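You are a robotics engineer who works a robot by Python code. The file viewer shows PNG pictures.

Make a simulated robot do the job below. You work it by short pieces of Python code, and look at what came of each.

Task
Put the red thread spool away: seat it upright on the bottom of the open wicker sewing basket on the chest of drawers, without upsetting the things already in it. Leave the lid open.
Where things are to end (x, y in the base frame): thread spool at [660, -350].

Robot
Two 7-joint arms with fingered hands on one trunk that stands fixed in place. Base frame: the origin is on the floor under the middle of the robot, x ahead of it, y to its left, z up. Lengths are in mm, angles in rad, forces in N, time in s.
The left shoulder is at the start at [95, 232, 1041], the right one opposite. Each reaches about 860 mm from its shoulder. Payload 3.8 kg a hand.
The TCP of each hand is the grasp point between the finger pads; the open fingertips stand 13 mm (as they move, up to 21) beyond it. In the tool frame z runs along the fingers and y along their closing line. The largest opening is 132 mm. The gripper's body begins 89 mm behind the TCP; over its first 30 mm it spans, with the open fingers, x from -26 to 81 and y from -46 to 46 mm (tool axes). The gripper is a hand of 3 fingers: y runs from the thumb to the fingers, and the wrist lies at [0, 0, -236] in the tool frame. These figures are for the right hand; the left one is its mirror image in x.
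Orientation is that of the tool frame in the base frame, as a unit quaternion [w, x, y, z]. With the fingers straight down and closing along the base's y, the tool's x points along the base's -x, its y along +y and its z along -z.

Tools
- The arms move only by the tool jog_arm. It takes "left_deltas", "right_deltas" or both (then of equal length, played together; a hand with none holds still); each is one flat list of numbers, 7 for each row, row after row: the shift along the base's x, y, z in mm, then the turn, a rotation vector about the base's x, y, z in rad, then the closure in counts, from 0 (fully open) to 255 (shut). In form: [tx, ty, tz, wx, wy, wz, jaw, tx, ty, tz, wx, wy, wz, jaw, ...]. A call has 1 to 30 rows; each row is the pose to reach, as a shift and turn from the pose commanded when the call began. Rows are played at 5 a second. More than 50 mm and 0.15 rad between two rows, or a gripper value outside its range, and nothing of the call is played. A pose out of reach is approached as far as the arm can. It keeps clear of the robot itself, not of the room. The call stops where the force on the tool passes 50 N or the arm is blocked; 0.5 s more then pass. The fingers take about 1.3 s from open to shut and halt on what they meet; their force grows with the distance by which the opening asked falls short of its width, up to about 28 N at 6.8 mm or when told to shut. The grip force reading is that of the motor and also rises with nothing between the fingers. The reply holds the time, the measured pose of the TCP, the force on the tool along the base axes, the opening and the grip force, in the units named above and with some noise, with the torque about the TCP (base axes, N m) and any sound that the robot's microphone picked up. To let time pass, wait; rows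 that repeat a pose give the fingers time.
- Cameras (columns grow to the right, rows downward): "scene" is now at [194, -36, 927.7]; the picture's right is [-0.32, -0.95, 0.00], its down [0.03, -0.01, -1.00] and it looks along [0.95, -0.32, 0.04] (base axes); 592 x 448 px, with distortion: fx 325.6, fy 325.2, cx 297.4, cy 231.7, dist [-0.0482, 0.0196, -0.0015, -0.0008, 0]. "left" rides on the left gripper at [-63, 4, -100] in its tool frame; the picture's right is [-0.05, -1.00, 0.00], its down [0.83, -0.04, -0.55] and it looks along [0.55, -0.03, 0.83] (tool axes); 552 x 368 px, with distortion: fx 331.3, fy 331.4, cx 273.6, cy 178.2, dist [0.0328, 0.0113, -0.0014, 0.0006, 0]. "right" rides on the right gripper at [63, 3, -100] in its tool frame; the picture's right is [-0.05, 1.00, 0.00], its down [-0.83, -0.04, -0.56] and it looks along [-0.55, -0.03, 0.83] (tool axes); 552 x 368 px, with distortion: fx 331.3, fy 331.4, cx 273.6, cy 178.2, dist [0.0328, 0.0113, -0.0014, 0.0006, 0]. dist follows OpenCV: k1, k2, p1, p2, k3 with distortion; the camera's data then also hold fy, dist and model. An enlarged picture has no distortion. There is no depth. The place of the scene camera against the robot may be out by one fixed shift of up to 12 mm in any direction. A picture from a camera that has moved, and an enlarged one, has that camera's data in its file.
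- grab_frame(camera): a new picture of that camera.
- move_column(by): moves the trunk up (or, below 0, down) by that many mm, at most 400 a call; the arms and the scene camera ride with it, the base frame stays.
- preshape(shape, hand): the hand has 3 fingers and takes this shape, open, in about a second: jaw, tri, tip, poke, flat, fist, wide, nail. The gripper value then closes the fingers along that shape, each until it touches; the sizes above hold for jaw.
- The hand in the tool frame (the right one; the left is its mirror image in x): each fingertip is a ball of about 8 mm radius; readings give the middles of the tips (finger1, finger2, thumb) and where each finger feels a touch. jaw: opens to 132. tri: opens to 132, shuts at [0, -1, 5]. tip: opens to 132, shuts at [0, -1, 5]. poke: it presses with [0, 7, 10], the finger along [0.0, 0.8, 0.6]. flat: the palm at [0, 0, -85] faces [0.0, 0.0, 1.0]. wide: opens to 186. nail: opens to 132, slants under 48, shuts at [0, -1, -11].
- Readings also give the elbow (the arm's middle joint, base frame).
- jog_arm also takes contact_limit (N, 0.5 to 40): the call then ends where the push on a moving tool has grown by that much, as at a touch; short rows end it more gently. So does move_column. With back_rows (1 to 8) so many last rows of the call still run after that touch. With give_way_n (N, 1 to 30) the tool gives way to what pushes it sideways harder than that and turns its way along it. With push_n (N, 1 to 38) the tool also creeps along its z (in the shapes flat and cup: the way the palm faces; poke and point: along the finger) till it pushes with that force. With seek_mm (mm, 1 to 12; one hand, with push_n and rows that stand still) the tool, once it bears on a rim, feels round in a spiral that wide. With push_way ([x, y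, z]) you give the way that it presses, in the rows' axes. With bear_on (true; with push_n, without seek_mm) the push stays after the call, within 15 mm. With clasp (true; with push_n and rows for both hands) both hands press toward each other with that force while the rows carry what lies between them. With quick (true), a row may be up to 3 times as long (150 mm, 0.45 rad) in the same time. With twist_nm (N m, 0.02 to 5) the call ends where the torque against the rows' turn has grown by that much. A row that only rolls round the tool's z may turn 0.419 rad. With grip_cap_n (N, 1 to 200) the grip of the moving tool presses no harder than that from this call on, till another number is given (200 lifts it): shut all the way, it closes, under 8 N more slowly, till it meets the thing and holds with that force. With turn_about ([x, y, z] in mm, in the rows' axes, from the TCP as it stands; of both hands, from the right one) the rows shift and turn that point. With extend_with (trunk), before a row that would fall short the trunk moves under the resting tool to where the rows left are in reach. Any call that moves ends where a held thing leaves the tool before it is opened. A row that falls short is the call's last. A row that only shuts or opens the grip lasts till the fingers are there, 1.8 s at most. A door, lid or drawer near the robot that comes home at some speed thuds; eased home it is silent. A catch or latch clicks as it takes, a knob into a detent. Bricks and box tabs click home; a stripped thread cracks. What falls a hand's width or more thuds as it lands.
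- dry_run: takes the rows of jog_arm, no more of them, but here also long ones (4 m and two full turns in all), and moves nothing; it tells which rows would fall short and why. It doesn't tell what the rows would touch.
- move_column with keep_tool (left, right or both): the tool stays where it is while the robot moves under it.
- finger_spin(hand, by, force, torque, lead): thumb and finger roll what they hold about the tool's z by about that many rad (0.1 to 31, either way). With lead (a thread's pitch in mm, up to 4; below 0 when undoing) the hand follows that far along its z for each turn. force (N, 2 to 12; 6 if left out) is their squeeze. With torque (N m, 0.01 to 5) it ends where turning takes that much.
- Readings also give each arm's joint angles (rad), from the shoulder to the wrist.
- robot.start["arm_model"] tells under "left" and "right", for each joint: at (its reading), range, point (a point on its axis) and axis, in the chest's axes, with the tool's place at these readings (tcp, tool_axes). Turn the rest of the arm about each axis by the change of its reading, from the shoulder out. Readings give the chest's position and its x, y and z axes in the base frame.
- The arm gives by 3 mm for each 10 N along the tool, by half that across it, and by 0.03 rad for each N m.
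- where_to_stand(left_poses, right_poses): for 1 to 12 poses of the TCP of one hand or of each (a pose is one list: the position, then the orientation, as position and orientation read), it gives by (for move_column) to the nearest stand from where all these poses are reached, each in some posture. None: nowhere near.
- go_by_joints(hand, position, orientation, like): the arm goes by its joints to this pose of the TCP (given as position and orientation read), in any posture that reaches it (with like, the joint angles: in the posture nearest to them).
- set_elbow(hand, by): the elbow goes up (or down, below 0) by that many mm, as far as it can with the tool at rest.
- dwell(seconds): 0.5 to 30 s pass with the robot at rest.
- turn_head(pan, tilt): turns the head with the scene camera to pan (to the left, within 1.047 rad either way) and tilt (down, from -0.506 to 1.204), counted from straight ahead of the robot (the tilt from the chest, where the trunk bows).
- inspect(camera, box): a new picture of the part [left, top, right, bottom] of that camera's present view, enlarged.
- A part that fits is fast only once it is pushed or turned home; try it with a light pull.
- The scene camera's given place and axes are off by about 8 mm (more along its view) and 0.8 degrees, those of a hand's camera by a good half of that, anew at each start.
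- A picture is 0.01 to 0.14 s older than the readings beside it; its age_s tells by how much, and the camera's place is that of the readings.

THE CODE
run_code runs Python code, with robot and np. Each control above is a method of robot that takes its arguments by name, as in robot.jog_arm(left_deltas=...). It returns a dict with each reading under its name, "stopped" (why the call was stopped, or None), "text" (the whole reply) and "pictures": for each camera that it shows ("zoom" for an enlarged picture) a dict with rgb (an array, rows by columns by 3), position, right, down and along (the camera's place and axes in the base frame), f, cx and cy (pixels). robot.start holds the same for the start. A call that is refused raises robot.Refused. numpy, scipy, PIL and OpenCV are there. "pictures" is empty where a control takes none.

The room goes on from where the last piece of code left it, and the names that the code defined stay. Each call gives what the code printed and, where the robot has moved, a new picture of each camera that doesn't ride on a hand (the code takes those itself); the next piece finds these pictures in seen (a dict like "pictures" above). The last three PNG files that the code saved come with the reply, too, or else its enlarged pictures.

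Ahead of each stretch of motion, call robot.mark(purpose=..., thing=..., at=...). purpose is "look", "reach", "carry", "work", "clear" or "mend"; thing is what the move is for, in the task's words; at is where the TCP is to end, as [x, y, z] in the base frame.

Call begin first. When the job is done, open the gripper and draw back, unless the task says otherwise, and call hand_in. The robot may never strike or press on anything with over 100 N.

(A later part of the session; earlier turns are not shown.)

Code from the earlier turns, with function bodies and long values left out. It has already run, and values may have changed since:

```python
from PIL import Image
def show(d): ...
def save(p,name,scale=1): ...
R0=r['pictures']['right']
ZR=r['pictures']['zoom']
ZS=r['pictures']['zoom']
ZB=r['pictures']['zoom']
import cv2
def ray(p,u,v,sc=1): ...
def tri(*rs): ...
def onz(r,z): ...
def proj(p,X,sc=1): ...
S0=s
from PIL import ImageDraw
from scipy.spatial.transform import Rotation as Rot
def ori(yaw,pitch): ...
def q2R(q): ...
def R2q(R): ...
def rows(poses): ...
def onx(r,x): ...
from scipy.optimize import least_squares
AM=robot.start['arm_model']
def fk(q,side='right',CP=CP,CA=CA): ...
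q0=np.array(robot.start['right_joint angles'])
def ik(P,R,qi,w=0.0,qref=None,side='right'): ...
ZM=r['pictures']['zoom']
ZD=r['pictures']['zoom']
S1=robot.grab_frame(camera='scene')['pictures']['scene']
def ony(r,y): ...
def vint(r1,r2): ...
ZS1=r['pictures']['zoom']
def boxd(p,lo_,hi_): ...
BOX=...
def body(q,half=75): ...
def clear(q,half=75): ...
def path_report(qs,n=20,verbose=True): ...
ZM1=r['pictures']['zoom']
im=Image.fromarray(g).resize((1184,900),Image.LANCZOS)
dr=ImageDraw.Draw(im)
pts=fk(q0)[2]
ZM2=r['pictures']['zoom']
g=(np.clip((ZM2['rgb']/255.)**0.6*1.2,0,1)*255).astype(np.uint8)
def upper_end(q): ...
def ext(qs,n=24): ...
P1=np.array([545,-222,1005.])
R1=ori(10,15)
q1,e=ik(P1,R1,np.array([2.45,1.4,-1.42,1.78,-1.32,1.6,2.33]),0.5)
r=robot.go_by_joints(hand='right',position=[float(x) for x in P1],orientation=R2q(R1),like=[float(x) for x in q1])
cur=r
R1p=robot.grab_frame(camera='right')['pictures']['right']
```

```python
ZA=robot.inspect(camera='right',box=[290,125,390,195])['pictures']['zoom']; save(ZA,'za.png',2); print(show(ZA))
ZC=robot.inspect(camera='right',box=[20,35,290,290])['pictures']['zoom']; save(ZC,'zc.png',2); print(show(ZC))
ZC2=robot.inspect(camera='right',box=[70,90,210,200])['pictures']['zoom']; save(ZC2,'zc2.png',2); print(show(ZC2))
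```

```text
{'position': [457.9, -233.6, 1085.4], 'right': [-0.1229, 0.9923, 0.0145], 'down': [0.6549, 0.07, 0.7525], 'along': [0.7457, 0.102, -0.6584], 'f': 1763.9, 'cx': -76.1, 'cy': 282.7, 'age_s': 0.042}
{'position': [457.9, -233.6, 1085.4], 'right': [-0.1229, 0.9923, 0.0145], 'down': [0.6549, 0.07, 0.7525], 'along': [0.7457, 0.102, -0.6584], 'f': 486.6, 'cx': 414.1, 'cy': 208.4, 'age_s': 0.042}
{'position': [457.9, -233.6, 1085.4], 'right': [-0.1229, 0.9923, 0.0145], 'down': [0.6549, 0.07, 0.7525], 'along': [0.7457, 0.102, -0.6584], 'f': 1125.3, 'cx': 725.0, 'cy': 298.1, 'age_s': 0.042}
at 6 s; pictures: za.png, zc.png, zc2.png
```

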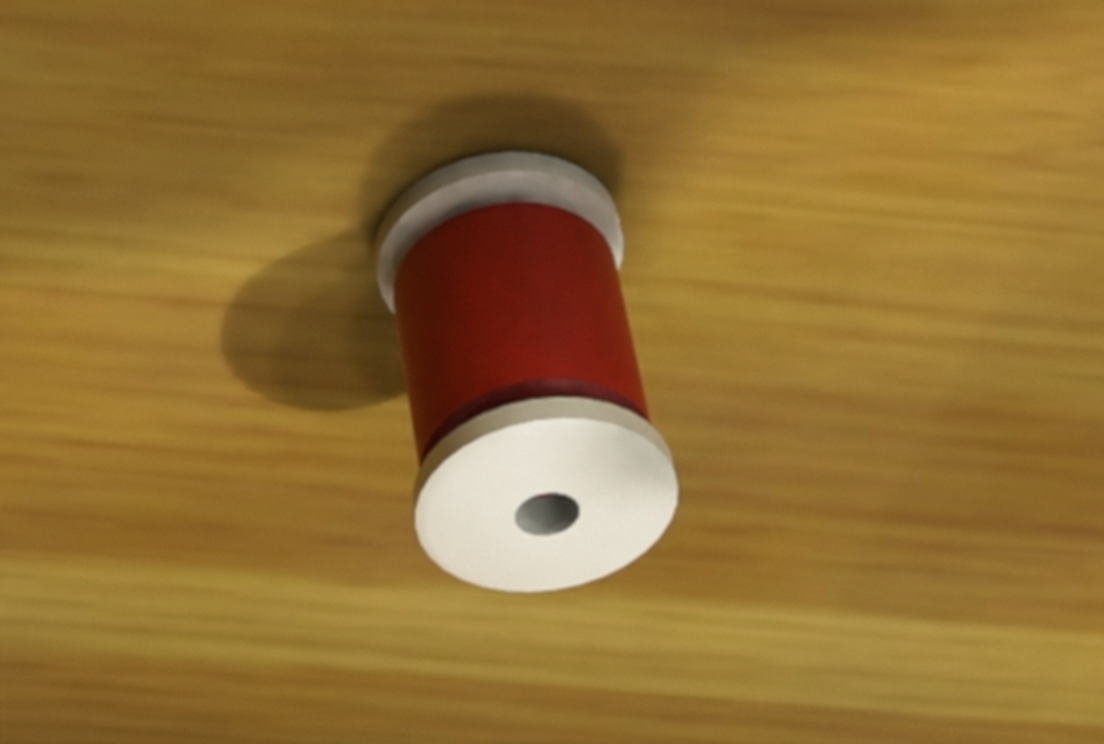

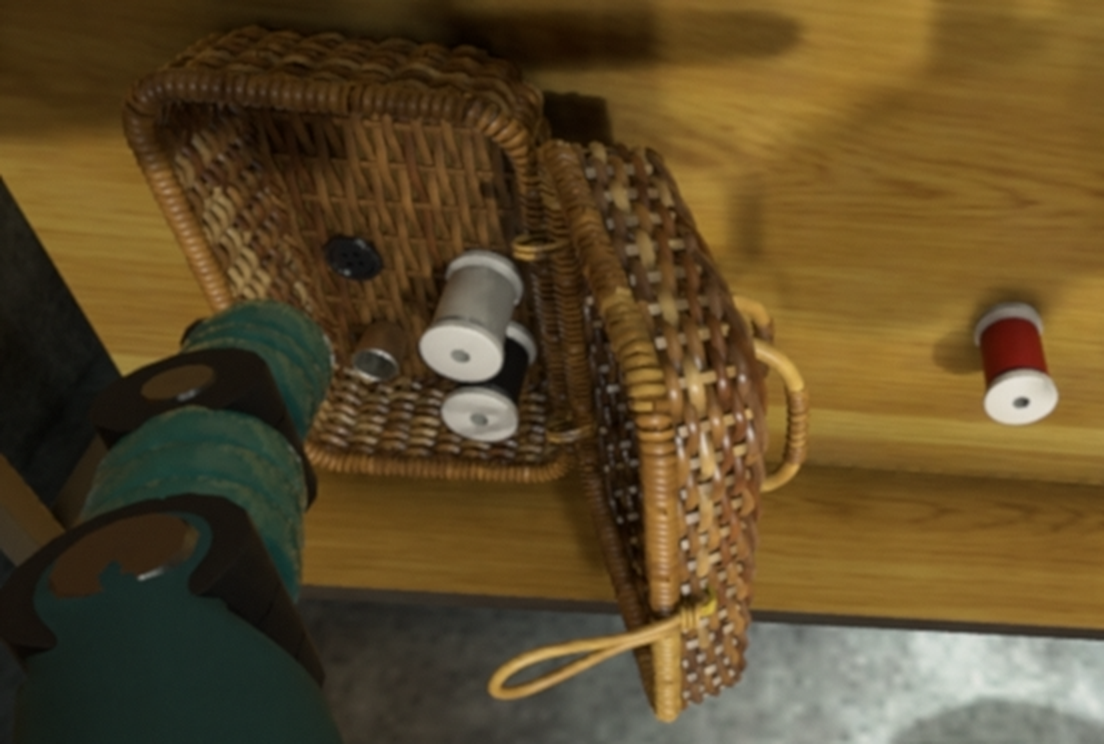

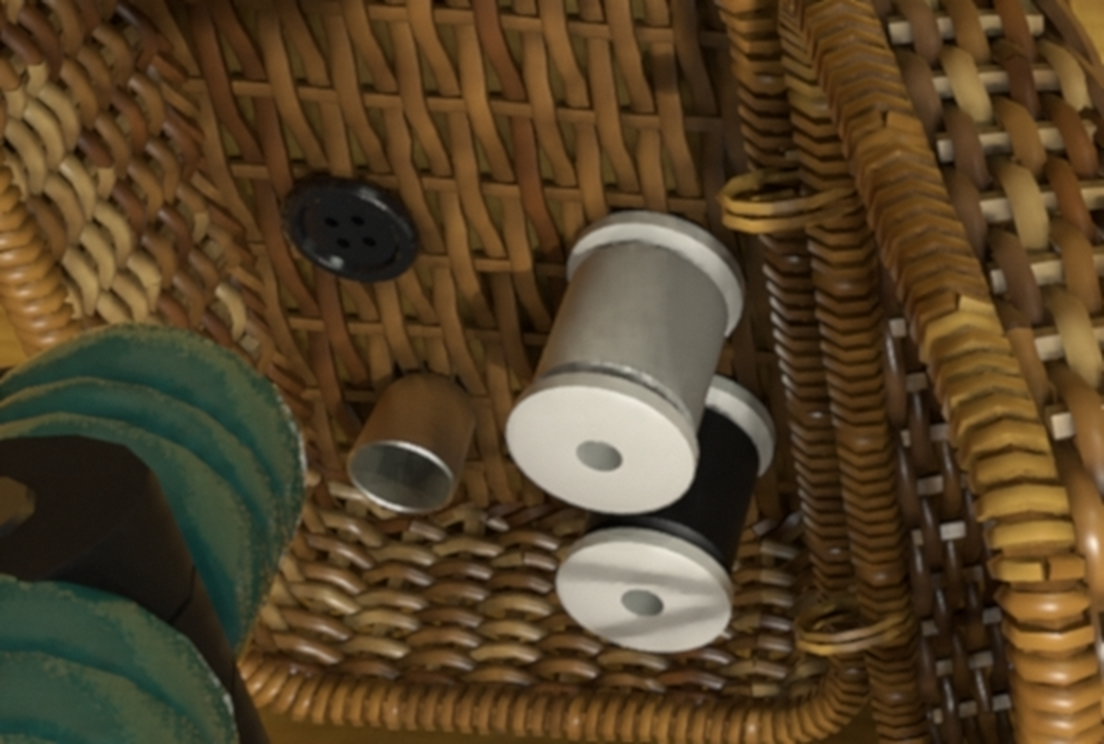

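```python
for n,a,b in [('grey top',ray(ZR,487,337,2),ray(ZC2,599,456,2)),('black top',ray(ZR,492,403,2),ray(ZC2,642,602,2)),('button',ray(ZR,350,247,2),ray(ZC2,350,232,2)),('thimble',ray(ZR,370,355,2),ray(ZC2,402,477,2)),
  ('loop tip',ray(ZR,688,692,2),ray(ZC,493,688,2)),('knot',ray(ZR,850,598,2),ray(ZC,690,617,2)),('hinge1',ray(ZR,578,222,2),ray(ZC2,727,203,2)),('hinge2',ray(ZR,574,409,2),ray(ZC2,802,635,2))]:
    print(n,tri(a,b))
print('loop w scene',tri(ray(ZB,445,62,2),ray(ZC,493,688,2)))
print('spool top',tri(ray(ZA,547,513,2),ray(ZS,555,270,2)),tri(ray(ZA,547,513,2),ray(ZS1,594,284,2)))
for z in (836,838,840,842,844): 
    X=onz(ray(ZA,547,513,2),z); dep=(X-np.array(ZA['position']))@np.array(ZA['along']); 
    o,d=ray(ZA,499,245,2); t=np.linalg.lstsq(d[:2,None],(X-o)[:2],rcond=None)[0][0]
    print(X,'dia',round(263/2*dep/ZA['f']/np.sqrt(1+0.198**2),1),'base',np.round(o+t*d,1))
print('handle',tri(ray(ZC,808,420,2),ray(ZB,125,435,2)))
for n,uv in [('rim near',(330,97)),('rim near in',(330,112)),('rim right',(175,210)),('rim left',(530,200))]:
    print(n,onz(ray(ZC,*uv,2),846))
```

```text
grey top (array([ 722.8, -331.7,  833.9]), [0.6, 0.6])
black top (array([ 757.5, -330. ,  834.2]), [0.5, 0.5])
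button (array([ 718.3, -380.7,  791. ]), [0.9, 0.9])
thimble (array([ 755.9, -375. ,  810.9]), [0.7, 0.7])
loop tip (array([ 705.5, -289.9,  970. ]), [0.4, 0.4])
knot (array([ 707. , -240.5,  945. ]), [0.1, 0.1])
hinge1 (array([ 660.8, -303. ,  843.5]), [1.0, 1.0])
hinge2 (array([ 750.9, -301.3,  844. ]), [0.9, 0.9])
loop w scene (array([ 680.9, -288.3,  978.3]), [4.4, 4.4])
spool top (array([ 718. , -126.6,  839.6]), [2.6, 2.6]) (array([ 719.2, -126. ,  838.8]), [2.3, 2.3])
[ 724.  -122.3  836. ] dia 27.4 base [ 723.8 -121.9  795.1]
[ 721.9 -123.2  838. ] dia 27.1 base [ 721.7 -122.8  797.4]
[ 719.8 -124.1  840. ] dia 26.9 base [ 719.6 -123.7  799.7]
[ 717.6 -125.   842. ] dia 26.7 base [ 717.4 -124.6  802.1]
[ 715.5 -125.9  844. ] dia 26.5 base [ 715.3 -125.5  804.4]
handle (array([ 688.4, -208.8,  883.6]), [0.1, 0.1])
rim near [ 613.3 -346.2  846. ]
rim near in [ 618.  -347.3  846. ]
rim right [ 656.9 -401.   846. ]
rim left [ 641.5 -296.5  846. ]
at 6 s; pictures: none, as the robot has not moved
```

```python
cmdP=P1.copy(); cmdR=R1
from scipy.spatial.transform import Slerp
def bez(C,t):
    C=[np.array(c,float) for c in C]
    while len(C)>1: C=[a+(b-a)*t for a,b in zip(C[:-1],C[1:])]
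    return C[0]
def curve(C,n,Ra,Rb,ja,jb,jfrac=1.0,ease=True,rfrac=1.0):
    T=np.linspace(0,1,400); Pp=np.array([bez(C,t) for t in T]); s=np.r_[0,np.cumsum(np.linalg.norm(np.diff(Pp,axis=0),axis=1))]; s/=s[-1]
    sl=Slerp([0,1],Rot.concatenate([Ra,Rb])); out=[]
    for i in range(1,n+1):
        u=i/n; w=(0.5*u+0.5*(3*u*u-2*u**3)) if ease else u
        out.append((bez(C,np.interp(w,s,T)),sl(min(1,w/rfrac)),ja+(jb-ja)*min(1,u/jfrac)))
    return out
BOX['lid']=([603,-302,840],[790,-222,958]); BOX['handle']=([650,-240,835],[745,-200,895]); BOX['loop']=([670,-298,938],[718,-236,984]); BOX['lefthand']=([480,-86,1025],[536,86,1320]); BOX['leftcam']=([530,-30,1110],[600,30,1180])
def check(ps,q):
    mins={}
    for P,R,j in ps:
        q,e=ik(P,R,q,0.3); c=clear(q,half=75-67*j/255)[0]
        for k,v in c.items(): mins[k]=min(mins.get(k,1e9),v)
        print(np.round(P),round(j),round(e,1),np.round(q,2),min(c,key=c.get),round(min(c.values())))
    print({k:round(v) for k,v in mins.items()})
qc=np.array(cur['right_joint angles'])
for p in (0,3,5,8,10):
    r=robot.dry_run(right_deltas=rows([([695,-127,885],ori(10,p),139),([720,-125,833],ori(10,p),139)])); print(p,r['text'].split('\n')[0])
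for p in (0,4):
    print(p,robot.where_to_stand(right_poses=[[720,-125,833]+R2q(ori(10,p)),[705,-127,880]+R2q(ori(10,p)),[590,-255,985]+R2q(ori(20,p)),[660,-351,838]+R2q(ori(35,p))])['text'])
ps=curve([cmdP,[590,-135,990],[680,-128,945],[698,-127,885]],9,cmdR,ori(10,8),0,139,jfrac=0.5)
check(ps,qc)
```

```text
0 right hand would fall short: row 2 (row 2: the arm is stretched; short by 20.0 mm and 0.0 rad; no clear posture reaches the last pose from here; it does with the tool turned by [0.052, -0.262, 0.0] rad about the base axes; with extend_with the robot looks for a place from which the rows are in reach)
3 every row is in reach
5 every row is in reach
8 every row is in reach
10 every row is in reach
0 by: None
4 by: None
[ 553. -208. 1002.] 31 0.0 [ 2.4   1.34 -1.37  1.75 -1.34  1.6   2.36] lefthand 36
[ 567. -189.  997.] 62 0.0 [ 2.4   1.27 -1.38  1.69 -1.35  1.6   2.36] lefthand 27
[ 586. -170.  988.] 93 0.0 [ 2.38  1.18 -1.4   1.6  -1.36  1.59  2.35] lid 15
[ 610. -153.  975.] 124 0.0 [ 2.37  1.09 -1.41  1.48 -1.38  1.58  2.31] lid 18
[ 635. -141.  960.] 139 0.0 [ 2.34  1.   -1.43  1.34 -1.39  1.56  2.26] lid 31
[ 659. -133.  941.] 139 0.0 [ 2.32  0.92 -1.44  1.2  -1.4   1.55  2.19] lid 38
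[ 678. -129.  920.] 139 0.0 [ 2.29  0.84 -1.46  1.07 -1.41  1.53  2.12] handle 27
[ 692. -127.  901.] 139 0.0 [ 2.26  0.79 -1.46  0.97 -1.42  1.52  2.07] handle 23
[ 698. -127.  885.] 139 0.0 [ 2.24  0.76 -1.47  0.92 -1.42  1.5   2.05] handle 23
{'frame': 185, 'chest': 60, 'rail': 229, 'lid': 15, 'loop': 51, 'basket': 118, 'lefthand': 27, 'wall': 103, 'back': 83, 'handle': 23, 'leftcam': 72, 'door': 191}
at 6 s; pictures: scene
```

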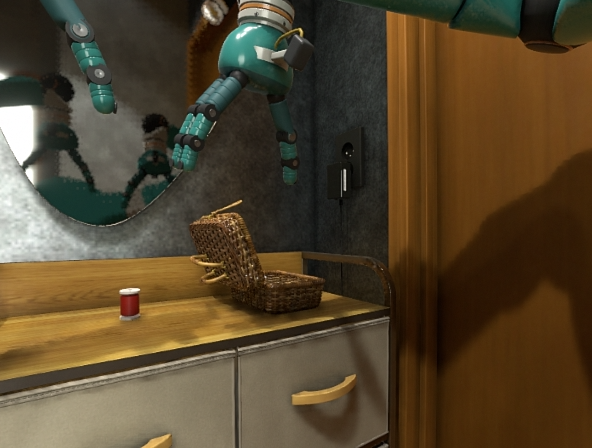

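```python
def go(ps,**kw):
    global cmdP,cmdR,cur
    r=robot.jog_arm(right_deltas=rows(ps),**kw); cur=r
    if r['stopped'] is None: cmdP=np.array(ps[-1][0],float); cmdR=ps[-1][1]
    else: cmdP=np.array(r['right_position'],float); cmdR=q2R(r['right_orientation'])
    print('stopped:',r['stopped']); print('\n'.join(l for l in r['text'].split('\n') if not l.startswith('left_')))
    return r
RG=ori(10,7)
ps=curve([cmdP,[585,-130,1002],[685,-124,955],[703,-125,880]],10,cmdR,RG,0,139,jfrac=0.4)
robot.mark(purpose='reach',thing='red thread spool',at=[720,-125,833])
r=go(ps)
R2p=robot.grab_frame(camera='right')['pictures']['right']; print(show(R2p)); save(R2p,'r2.png',2)
ZS2=robot.inspect(camera='scene',box=[50,180,230,335])['pictures']['zoom']; save(ZS2,'zs2.png',2); st2=cur
```

```text
stopped: None
t: 8.1
right_position: [705.3, -126.3, 879.2]
right_orientation: [0.058, -0.087, 0.994, 0.006]
right_wrist_force: [0.3, 0.0, -0.6]
right_moment: [0.03, 0.02, 0.02]
right_width: 59.0
right_grip_force: 0.1
right_shape: jaw
right_fingertips: [[11.5, 38.5, 4.8], [-11.9, 38.0, 5.6], [0.0, -38.5, 4.2]]
right_joint angles: [2.222, 0.705, -1.443, 0.817, -1.435, 1.531, 1.993]
right_elbow: [414.3, -272.6, 1088.9]
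right joints allow a turn about the tool's z of: [1.047, -4.887]
trunk travel left (down, up): [-325.0, 157.0]
chest position: [51.9, -0.2, 1024.8]
chest axes: [[0.8576, 0.0001, -0.5143], [0.0, 1.0, 0.0001], [0.5143, 0.0, 0.8576]]
head pan, tilt: [-0.6, -0.002]
{'position': [628.9, -135.9, 971.6], 'right': [-0.123, 0.9924, 0.0063], 'down': [0.7544, 0.0893, 0.6503], 'along': [0.6448, 0.0848, -0.7597], 'f': 331.3, 'cx': 273.6, 'cy': 178.2, 'fy': 331.4, 'dist': [0.0328, 0.0113, -0.0014, 0.0006, 0.0], 'model': 'radial', 'age_s': 0.032}
at 8 s; pictures: scene, r2.png, zs2.png
```

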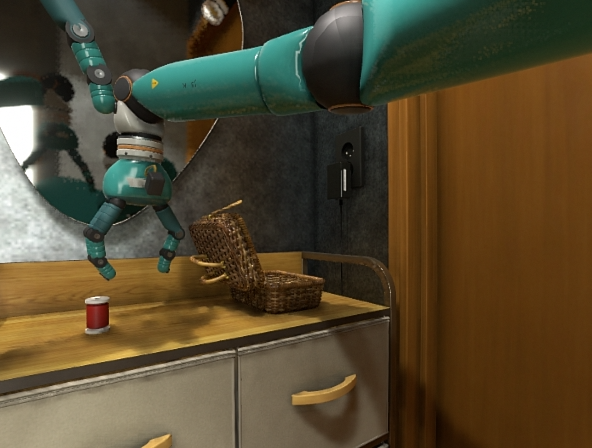

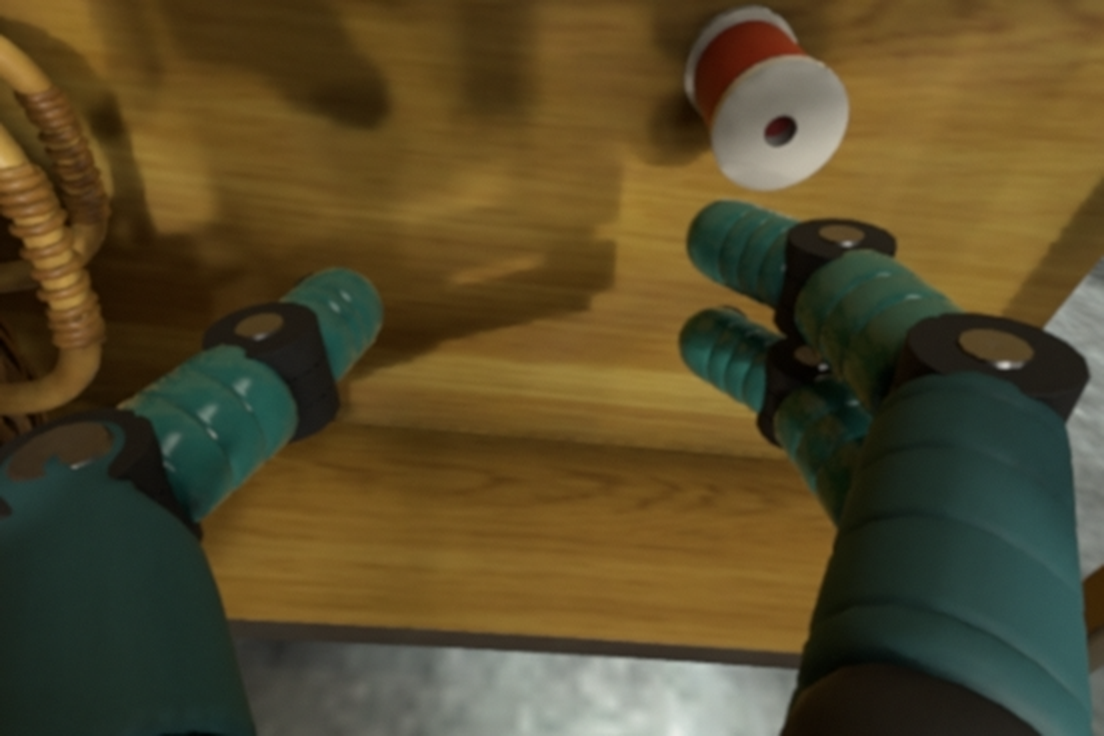

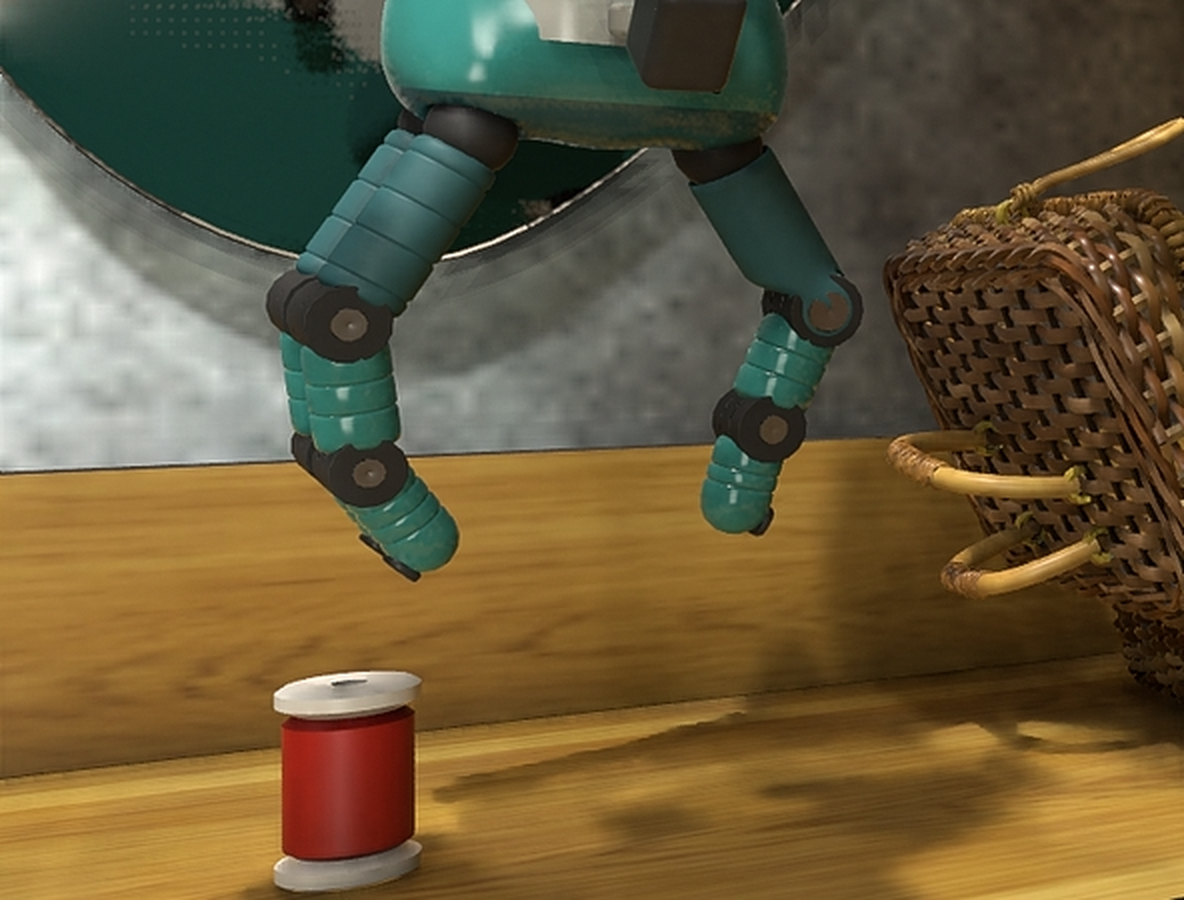

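```python
ZA2=robot.inspect(camera='right',box=[320,0,460,105])['pictures']['zoom']; save(ZA2,'za2.png',2); print(show(ZA2))
ZS3=robot.inspect(camera='scene',box=[55,280,145,345])['pictures']['zoom']; save(ZS3,'zs3.png',2); print(show(ZS3))
print(tri(ray(R2p,780,131,2),ray(ZS2,348,683,2)))
ZB3=robot.inspect(camera='scene',box=[170,190,340,325])['pictures']['zoom']; save(ZB3,'zb3.png',2)
a=S1['rgb'].astype(int); b=robot.grab_frame(camera='scene')['pictures']['scene']['rgb'].astype(int)
def shift(a,b,box):
    x0,y0,x1,y1=box; return cv2.phaseCorrelate(a[y0:y1,x0:x1].mean(2),b[y0:y1,x0:x1].mean(2))
print('basket shift',shift(a,b,(225,255,330,320)),'lid',shift(a,b,(190,205,265,290)))
```

```text
{'position': [628.9, -135.9, 971.6], 'right': [-0.123, 0.9924, 0.0063], 'down': [0.7544, 0.0893, 0.6503], 'along': [0.6448, 0.0848, -0.7597], 'f': 1187.5, 'cx': -135.3, 'cy': 630.1, 'age_s': 0.032}
{'position': [181.3, -63.4, 923.6], 'right': [-0.5647, -0.8253, 0.0001], 'down': [0.0013, -0.001, -1.0], 'along': [0.8253, -0.5647, 0.0017], 'f': 2045.1, 'cx': 1558.9, 'cy': -294.9, 'age_s': 0.028}
(array([676.3, -82.7, 837.4]), [1.5, 1.5])
basket shift ((0.1394976954797471, -0.17913412743279622), 0.7610867563649925) lid ((0.3685871618570431, -0.02058918944194943), 0.7038185940848799)
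at 8 s; pictures: za2.png, zs3.png, zb3.png
```

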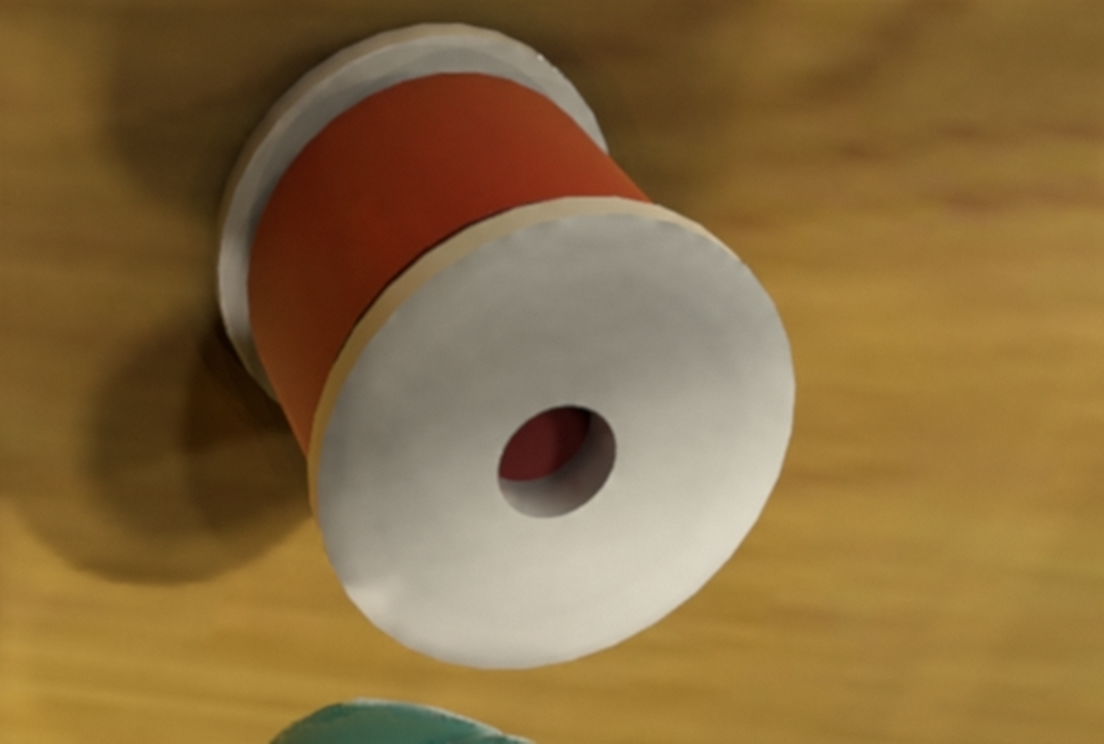

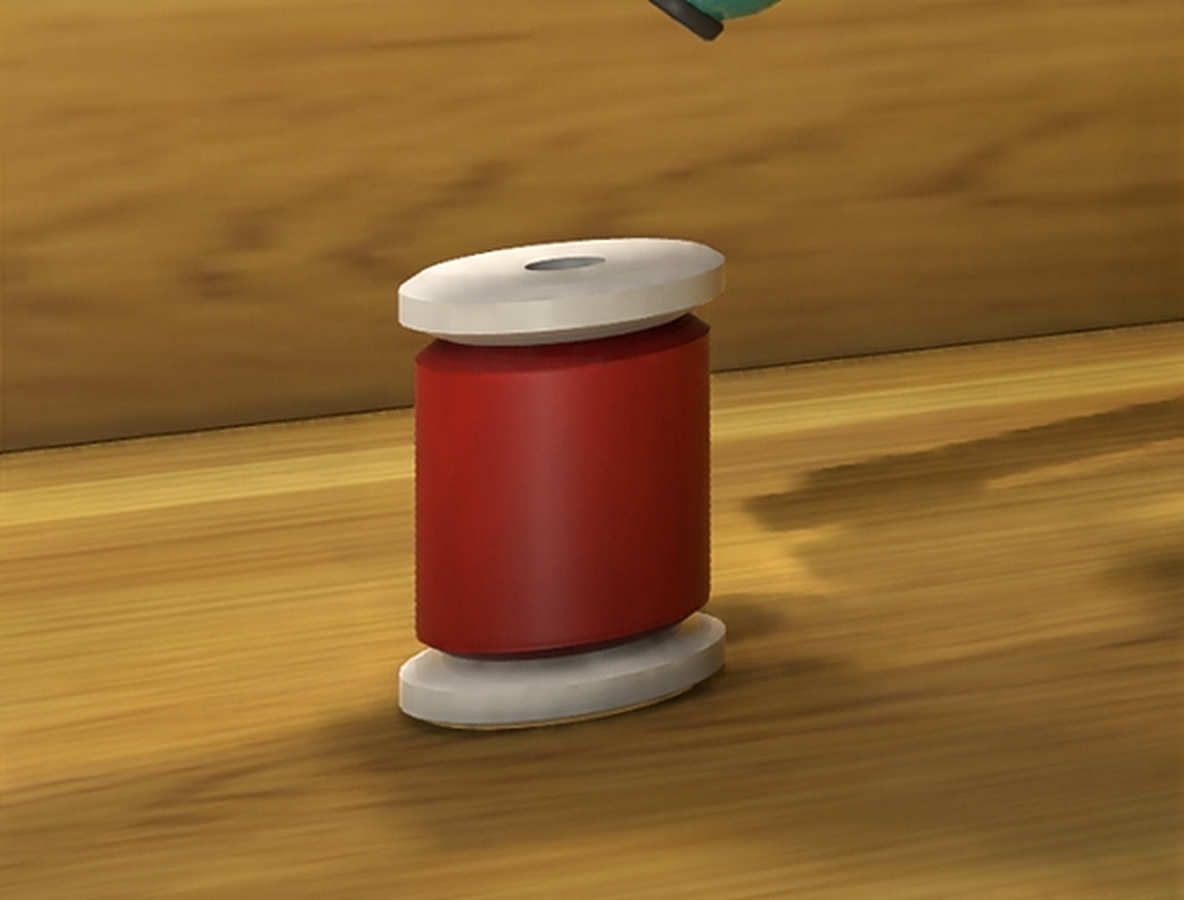

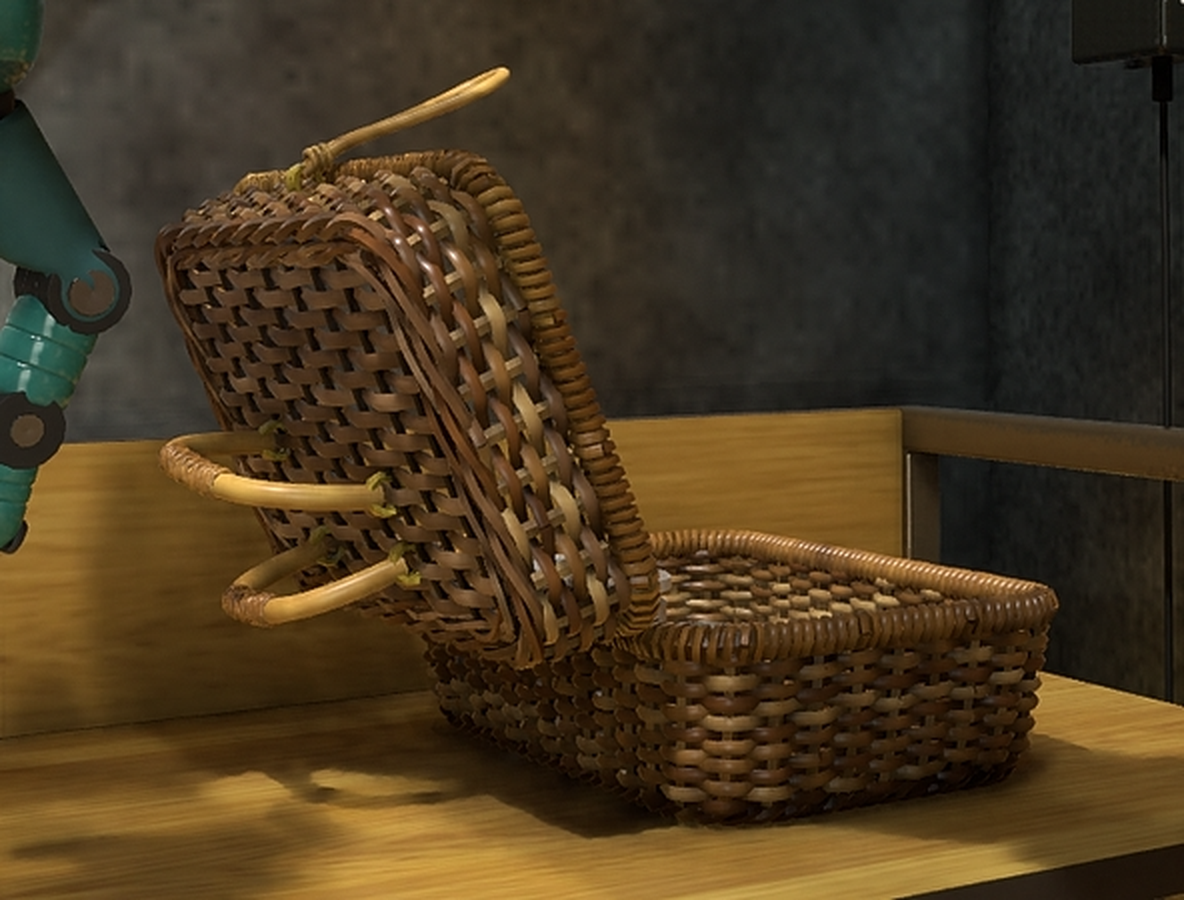

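```python
ZT=robot.inspect(camera='right',box=[120,80,420,230])['pictures']['zoom']; print(show(ZT))
def tips_world(st,side='right'):
    R=q2R(st[side+'_orientation']); return R.apply(np.array(st[side+'_fingertips']))+np.array(st[side+'_position'])
def draw_balls(p,Xs,name,rad=8,sc=2):
    im=Image.fromarray(p['rgb']); im=im.resize((im.width*sc,im.height*sc),Image.LANCZOS); dr=ImageDraw.Draw(im)
    for X in Xs:
        v=np.array(X)-np.array(p['position']); v/=np.linalg.norm(v); a=np.cross(v,[0.3,0.2,1]); a/=np.linalg.norm(a); b=np.cross(v,a)
        dr.line([tuple(proj(p,X+rad*(np.cos(t)*a+np.sin(t)*b),sc)) for t in np.linspace(0,2*np.pi,50)],fill='red',width=1); print(name,np.round(proj(p,X,sc),1))
    im.save(name)
draw_balls(ZT,tips_world(st2),'zt.png'); draw_balls(ZS2,tips_world(st2),'zs2b.png'); draw_balls(ZD,list(tips_world(robot.start))+[tips_world(robot.start,'left')[2]],'zdb.png')
```

```text
{'position': [628.9, -135.9, 971.6], 'right': [-0.123, 0.9924, 0.0063], 'down': [0.7544, 0.0893, 0.6503], 'along': [0.6448, 0.0848, -0.7597], 'f': 614.1, 'cx': 282.6, 'cy': 228.6, 'age_s': 0.032}
zt.png [959.4 295.4]
zt.png [924.7 491.2]
zt.png [183.3 434.9]
zs2b.png [377.2 516.2]
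zs2b.png [354.2 500.2]
zs2b.png [693.6 482.7]
zdb.png [807.1 332. ]
zdb.png [757.9 352.5]
zdb.png [1064.4  381. ]
zdb.png [177.1 355.6]
at 8 s; pictures: zt.png, zs2b.png, zdb.png
```

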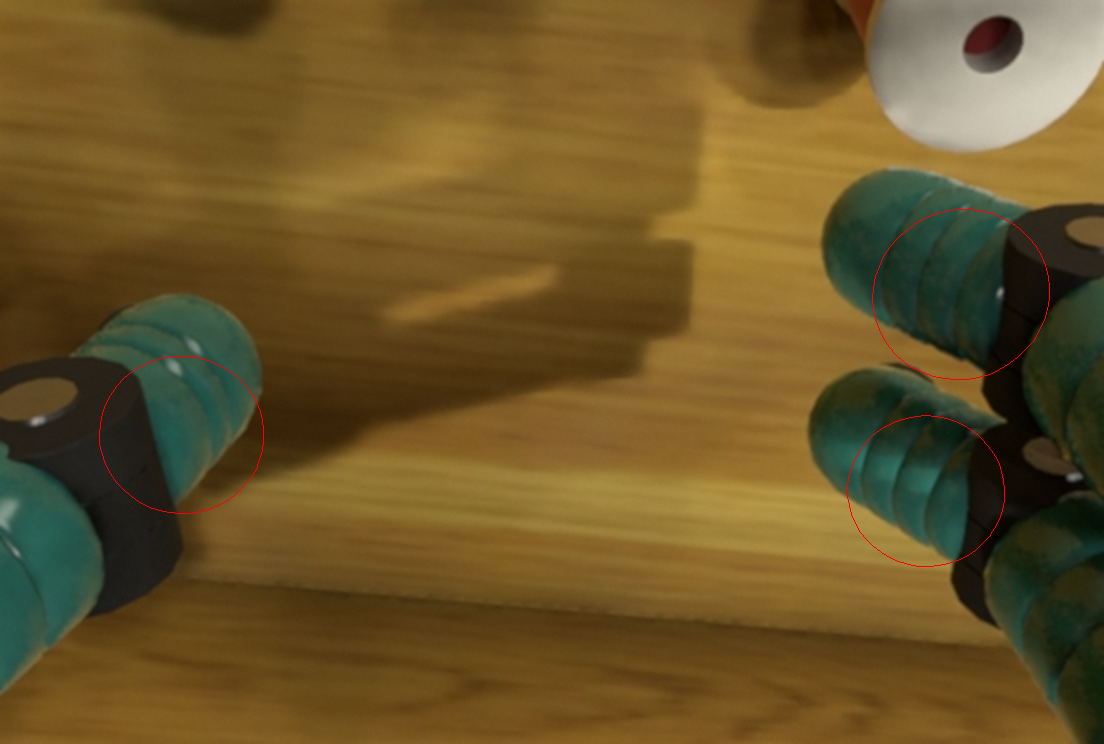

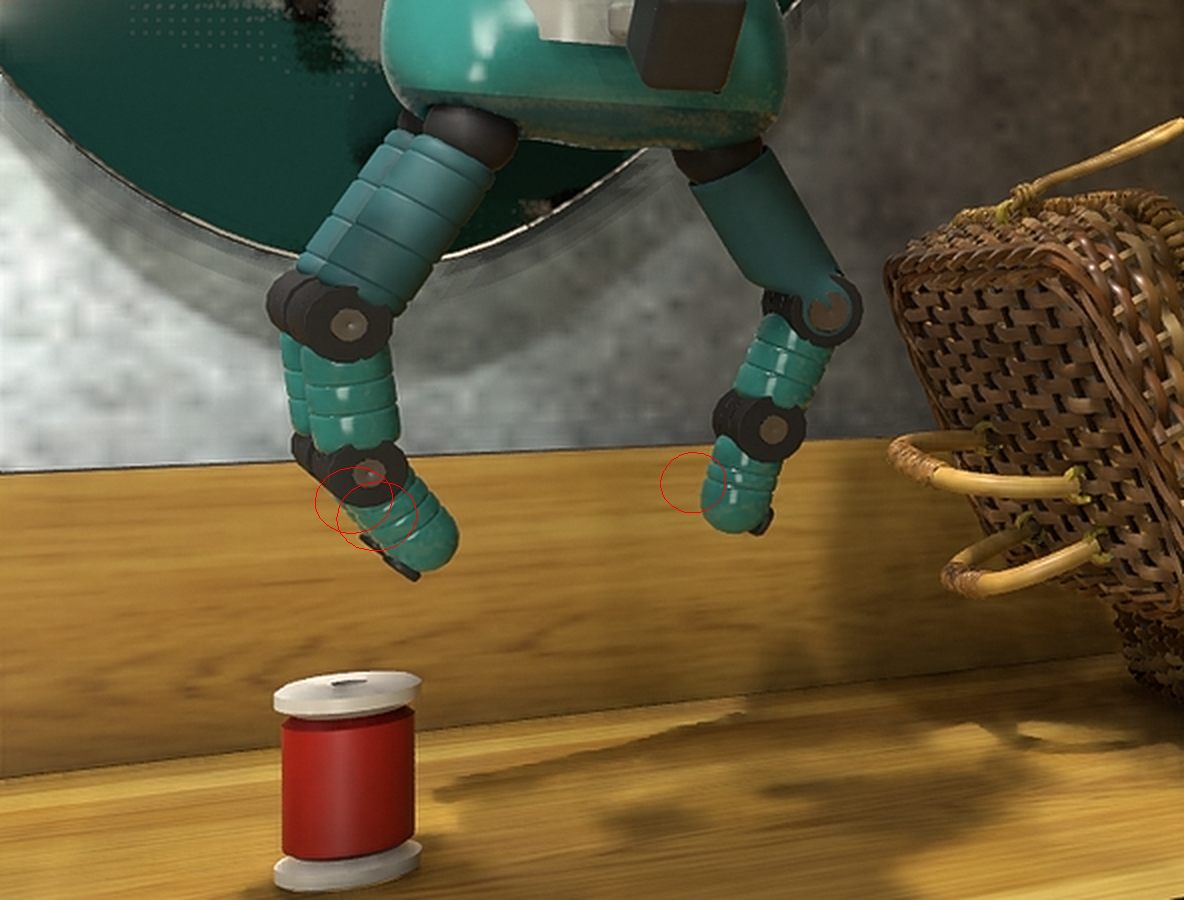

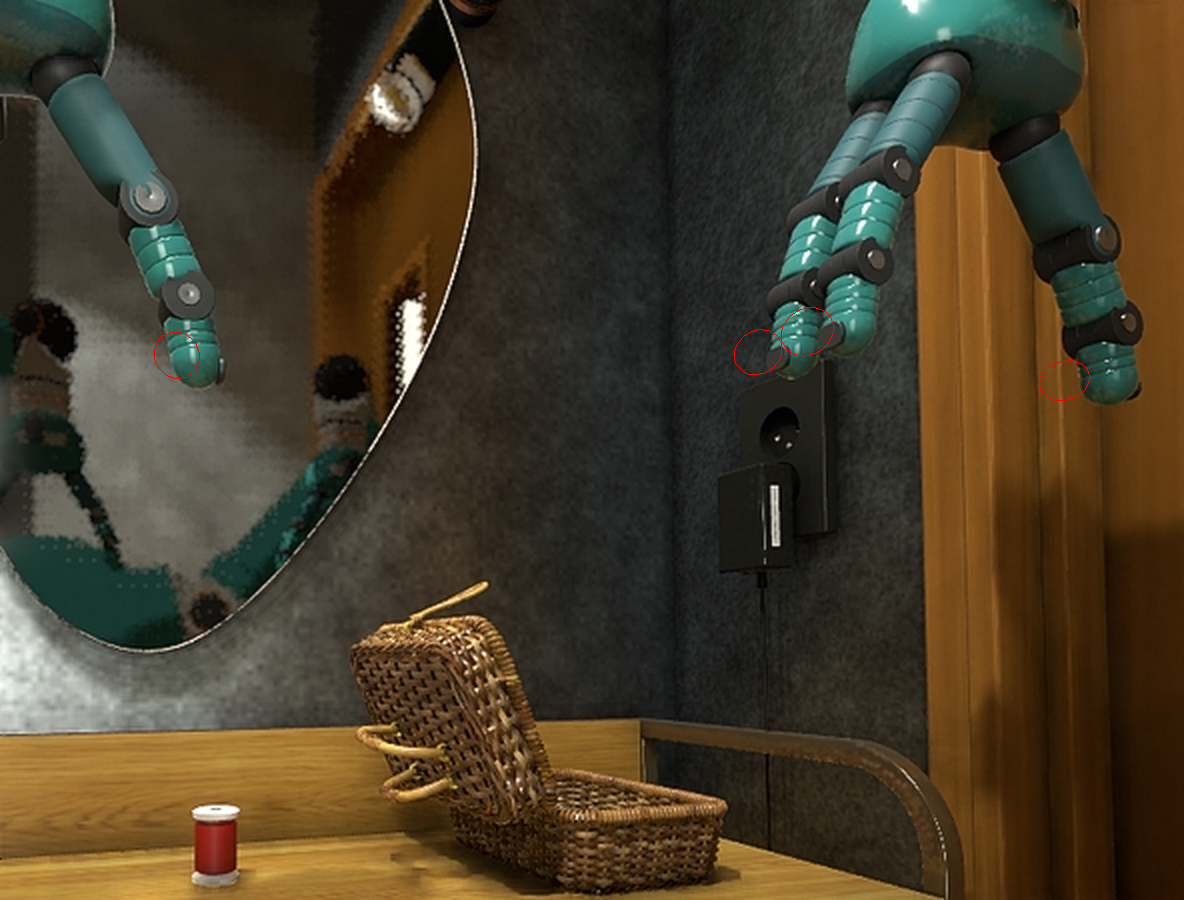

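```python
SC=[S0,S1,ZS,ZB,ZD,ZM,ZS1,ZS2,ZS3,ZB3]
def is_scene(p): return abs(p['position'][0]-190)<40 and p['position'][2]<960
def corr(p,c):
    A=np.array([p['right'],p['down'],p['along']],float).T
    if is_scene(p): dp=A@c[0:3]+c[6:9]; w=c[3:6]
    else: dp=A@c[9:12]; w=c[12:15]
    B=A@Rot.from_rotvec(w).as_matrix(); q=dict(p); q['position']=np.array(p['position'])+dp; q['right'],q['down'],q['along']=B.T; return q
def cam_dir(p,u,v,sc=2):
    o,d=ray(p,u,v,sc); A=np.array([p['right'],p['down'],p['along']],float).T; return np.linalg.solve(A,d)
PTS={'loop':[(ZB,445,62,4),(ZR,688,692,3),(ZC,493,688,3),(ZB3,505,72,4)],
 'knot':[(ZB,268,150,5),(ZR,850,598,4),(ZC,690,617,4),(ZB3,318,155,5)],
 'old':[(ZS,555,270,2),(ZS1,594,284,2),(ZA,547,513,2)],
 'new':[(ZS3,565,264,2),(ZA2,557,461,2)],
 'grey':[(ZR,487,337,1.5),(ZC2,599,456,2)],'black':[(ZR,492,403,1.5),(ZC2,642,602,2)],'button':[(ZR,350,247,1.5),(ZC2,350,232,2)],'thimble':[(ZR,370,355,2),(ZC2,402,477,3)],
 'hinge1':[(ZR,578,222,3),(ZC2,727,203,5)],'hinge2':[(ZR,574,409,3),(ZC2,802,635,5)],
 'bbcorner':[(ZB,826,400,4),(ZR,57,617,4),(ZB3,902,408,4)]}
names=list(PTS); X0=np.array([tri(*[ray(p,u,v,2) for p,u,v,_ in PTS[n]])[0] for n in names])
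def tipobs(st,side,i,dirv):
    R=q2R(st[side+'_orientation']); return tips_world(st,side)[i],R.apply(np.array(dirv)/np.linalg.norm(dirv))
S_=robot.start
TIPS=[(ZT,898,244,*tipobs(st2,'right',0,[0,-.67,.74])),(ZT,876,434,*tipobs(st2,'right',1,[0,-.67,.74])),(ZT,184,372,*tipobs(st2,'right',2,[0,.2,.98])),
 (ZS2,427,540,*tipobs(st2,'right',0,[0,-.67,.74])),(ZS2,731,504,*tipobs(st2,'right',2,[0,.2,.98])),
 (ZD,849,332,*tipobs(S_,'right',0,[0,.1,1])),(ZD,796,354,*tipobs(S_,'right',1,[0,.1,1])),(ZD,1111,379,*tipobs(S_,'right',2,[0,-.1,1])),(ZD,195,364,*tipobs(S_,'left',2,[0,-.1,1])),
 (R0,926,232,*tipobs(S_,'right',0,[0,.1,1])),(R0,895,340,*tipobs(S_,'right',1,[0,.1,1])),(R0,160,322,*tipobs(S_,'right',2,[0,-.1,1]))]
# lines: back edge of the top (z=zt), top of back board
BACK=[(ZS,0,480),(ZS,1180,402),(ZS3,0,452),(ZS3,1180,321),(ZR,95,437),(R2p,350,426),(R2p,780,461),(ZC,810,468),(ZC,1100,485)]
BTOP=[(ZS2,0,475),(ZS2,880,437),(ZB3,660,416),(R2p,240,638),(R2p,790,667),(ZC,310,600),(ZC,1100,637)]
WID=[(ZS,'old',439,672,285),(ZS1,'old',456,730,300),(ZS3,'new',398,726,290)]
def res(x):
    c=x[:15]; dl=x[15]; zt,xb,sl,H,D=x[16:21]; X=dict(zip(names,x[21:].reshape(-1,3))); r=[]
    r+=list(c[0:3]/[4,4,7])+list(c[3:6]/0.009)+list(c[6:9]/5)+list(c[9:12]/[2.5,2.5,4])+list(c[12:15]/0.005)+[dl/3]
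    cache={}
    def C(p):
        if id(p) not in cache: cache[id(p)]=corr(p,c)
        return cache[id(p)]
    for n in names:
        for p,u,v,s_ in PTS[n]:
            dist=np.linalg.norm(X[n]-p['position']); sg=np.hypot(s_,0.5/dist*p['f']*2)
            r+=list((proj(C(p),X[n],2)-[u,v])/sg)
    for p,u,v,T,dv in TIPS:
        dist=np.linalg.norm(T-p['position']); r+=list((proj(C(p),T+dl*dv,2)-[u,v])/(1.2/dist*p['f']*2))
    dirl=np.array([sl,1,0]); dirl/=np.linalg.norm(dirl)
    for p,u,v in BACK:
        o,d=ray(C(p),u,v,2); n=np.cross(d,dirl); n/=np.linalg.norm(n); r.append((np.array([xb,-250,zt])-o)@n/1.0)
    r.append((X['old'][2]-zt-H)/0.3); r.append((X['new'][2]-zt-H)/0.3); r.append((X['grey'][2]-X['black'][2])/0.5)
    for p,n,u,v in [(ZS,'old',553,622),(ZS3,'new',562,686)]:
        r.append((proj(C(p),X[n]-[0,0,H],2)[1]-v)/5)
    for p,n,u0,u1,v in WID:
        a,b=ray(p,u0,v,2)[1][:2],ray(p,u1,v,2)[1][:2]; ang=np.arccos(a@b/np.linalg.norm(a)/np.linalg.norm(b))
        r.append((2*np.sin(ang/2)*np.linalg.norm((X[n]-C(p)['position'])[:2])-D)/0.2)
    for p,n,ed in [(ZA2,'new',[(794,385),(500,668),(318,500),(745,265),(360,610),(700,595)]),(ZA,'old',[(678,495),(415,517),(530,592)])]:
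        for u,v in ed:
            o,d=ray(C(p),u,v,2); Y=o+d*(X[n][2]-1.0-o[2])/d[2]; 
        Ys=np.array([(lambda o,d:o+d*(X[n][2]-1.2-o[2])/d[2])(*ray(C(p),u,v,2)) for u,v in ed])
        r.append((np.linalg.norm(Ys[:,:2]-X[n][:2],axis=1).mean()-D/2)/0.3)
    r.append(sl/0.02)
    return np.array(r)
x0=np.r_[np.zeros(16),795,820,0,42,27,X0.ravel()]
sol=least_squares(res,x0,x_scale=np.r_[[1]*3,[.002]*3,[1]*6,[.002]*3,1,1,1,.002,1,1,np.ones(X0.size)],loss='soft_l1')
x=sol.x; CAL=x[:15]; cov=np.linalg.inv(sol.jac.T@sol.jac); sd=np.sqrt(np.diag(cov))
print('rms',np.sqrt(np.mean(sol.fun**2))); print(np.round(sol.fun,1))
print('scene',np.round(x[:3],1),np.round(np.degrees(x[3:6]),2),np.round(x[6:9],1),'hand',np.round(x[9:12],1),np.round(np.degrees(x[12:15]),2),'delta',round(x[15],1))
print('zt,xb,sl,H,D',np.round(x[16:21],3),np.round(sd[16:21],2))
XP=dict(zip(names,x[21:].reshape(-1,3)))
for n,s_ in zip(names,sd[21:].reshape(-1,3)): print(n,np.round(XP[n],1),np.round(s_,1))
```

```text
rms 0.5829001666666295
[-0.4 -0.3  0.4 -0.  -1.5  0.3  1.3  0.2  0.4  1.2  1.7 -2.   0.1 -0.2
 -0.6  0.6 -0.5 -0.1 -0.1 -1.8 -0.5  0.8 -0.3 -0.2  0.1 -0.1  0.4 -0.5
 -0.6  0.9 -0.1  0.4  0.3  0.1 -0.   0.1  0.3  0.3  0.3  0.1  0.4  0.2
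  0.  -0.2 -0.1  0.2 -0.  -0.4 -0.   0.3 -0.   0.1  0.  -0.1  0.  -0.1
 -0.   0.1 -0.   0.1  0.  -0.1  0.   0.1  0.  -0.1 -0.1 -0.3 -0.2 -0.2
 -0.1  0.2 -0.4  1.4 -0.9  1.2  0.3  1.5 -1.  -0.5  0.2 -0.2 -0.5  0.1
 -0.5 -0.2  0.7  0.7  0.5 -0.9  0.3 -0.9  0.5 -1.7 -0.1 -1.3 -0.2  0.
 -0.2  0.1  0.5 -0.5  0.2 -1.   0.8  0.  -0.1 -0.   0.  -0.1  0.2 -0.2
 -0.   0.1  0.1  0.2]
scene [-1.4 -1.   2.6] [-0.01 -0.76  0.16] [6.4 1.  1.8] hand [ 2.9  4.3 -8. ] [ 0.04 -0.05 -0.17] delta 1.7
zt,xb,sl,H,D [7.99445e+02 8.23962e+02 4.00000e-03 4.23780e+01 2.79890e+01] [1.4  2.5  0.01 0.5  0.17]
loop [ 699.9 -287.4  979.9] [2.2 1.  1.4]
knot [ 700.  -238.7  956.6] [2.3 1.  1.5]
old [ 722.9 -119.1  841.8] [1.9 0.7 1.3]
new [675.9 -76.6 841.8] [1.1 0.7 1.3]
grey [ 717.6 -328.9  845.2] [2.3 1.2 2.5]
black [ 752.3 -327.3  845.2] [2.5 1.2 2.5]
button [ 713.  -377.6  803.2] [2.5 1.5 3. ]
thimble [ 750.4 -371.9  822.6] [3.2 1.6 3.3]
hinge1 [ 656.2 -300.7  854.7] [3.  1.1 3.5]
hinge2 [ 745.9 -298.8  854.8] [4.5 1.3 3.9]
bbcorner [ 822.8 -493.8  880.6] [4.1 2.6 2. ]
at 8 s; pictures: none, as the robot has not moved
```

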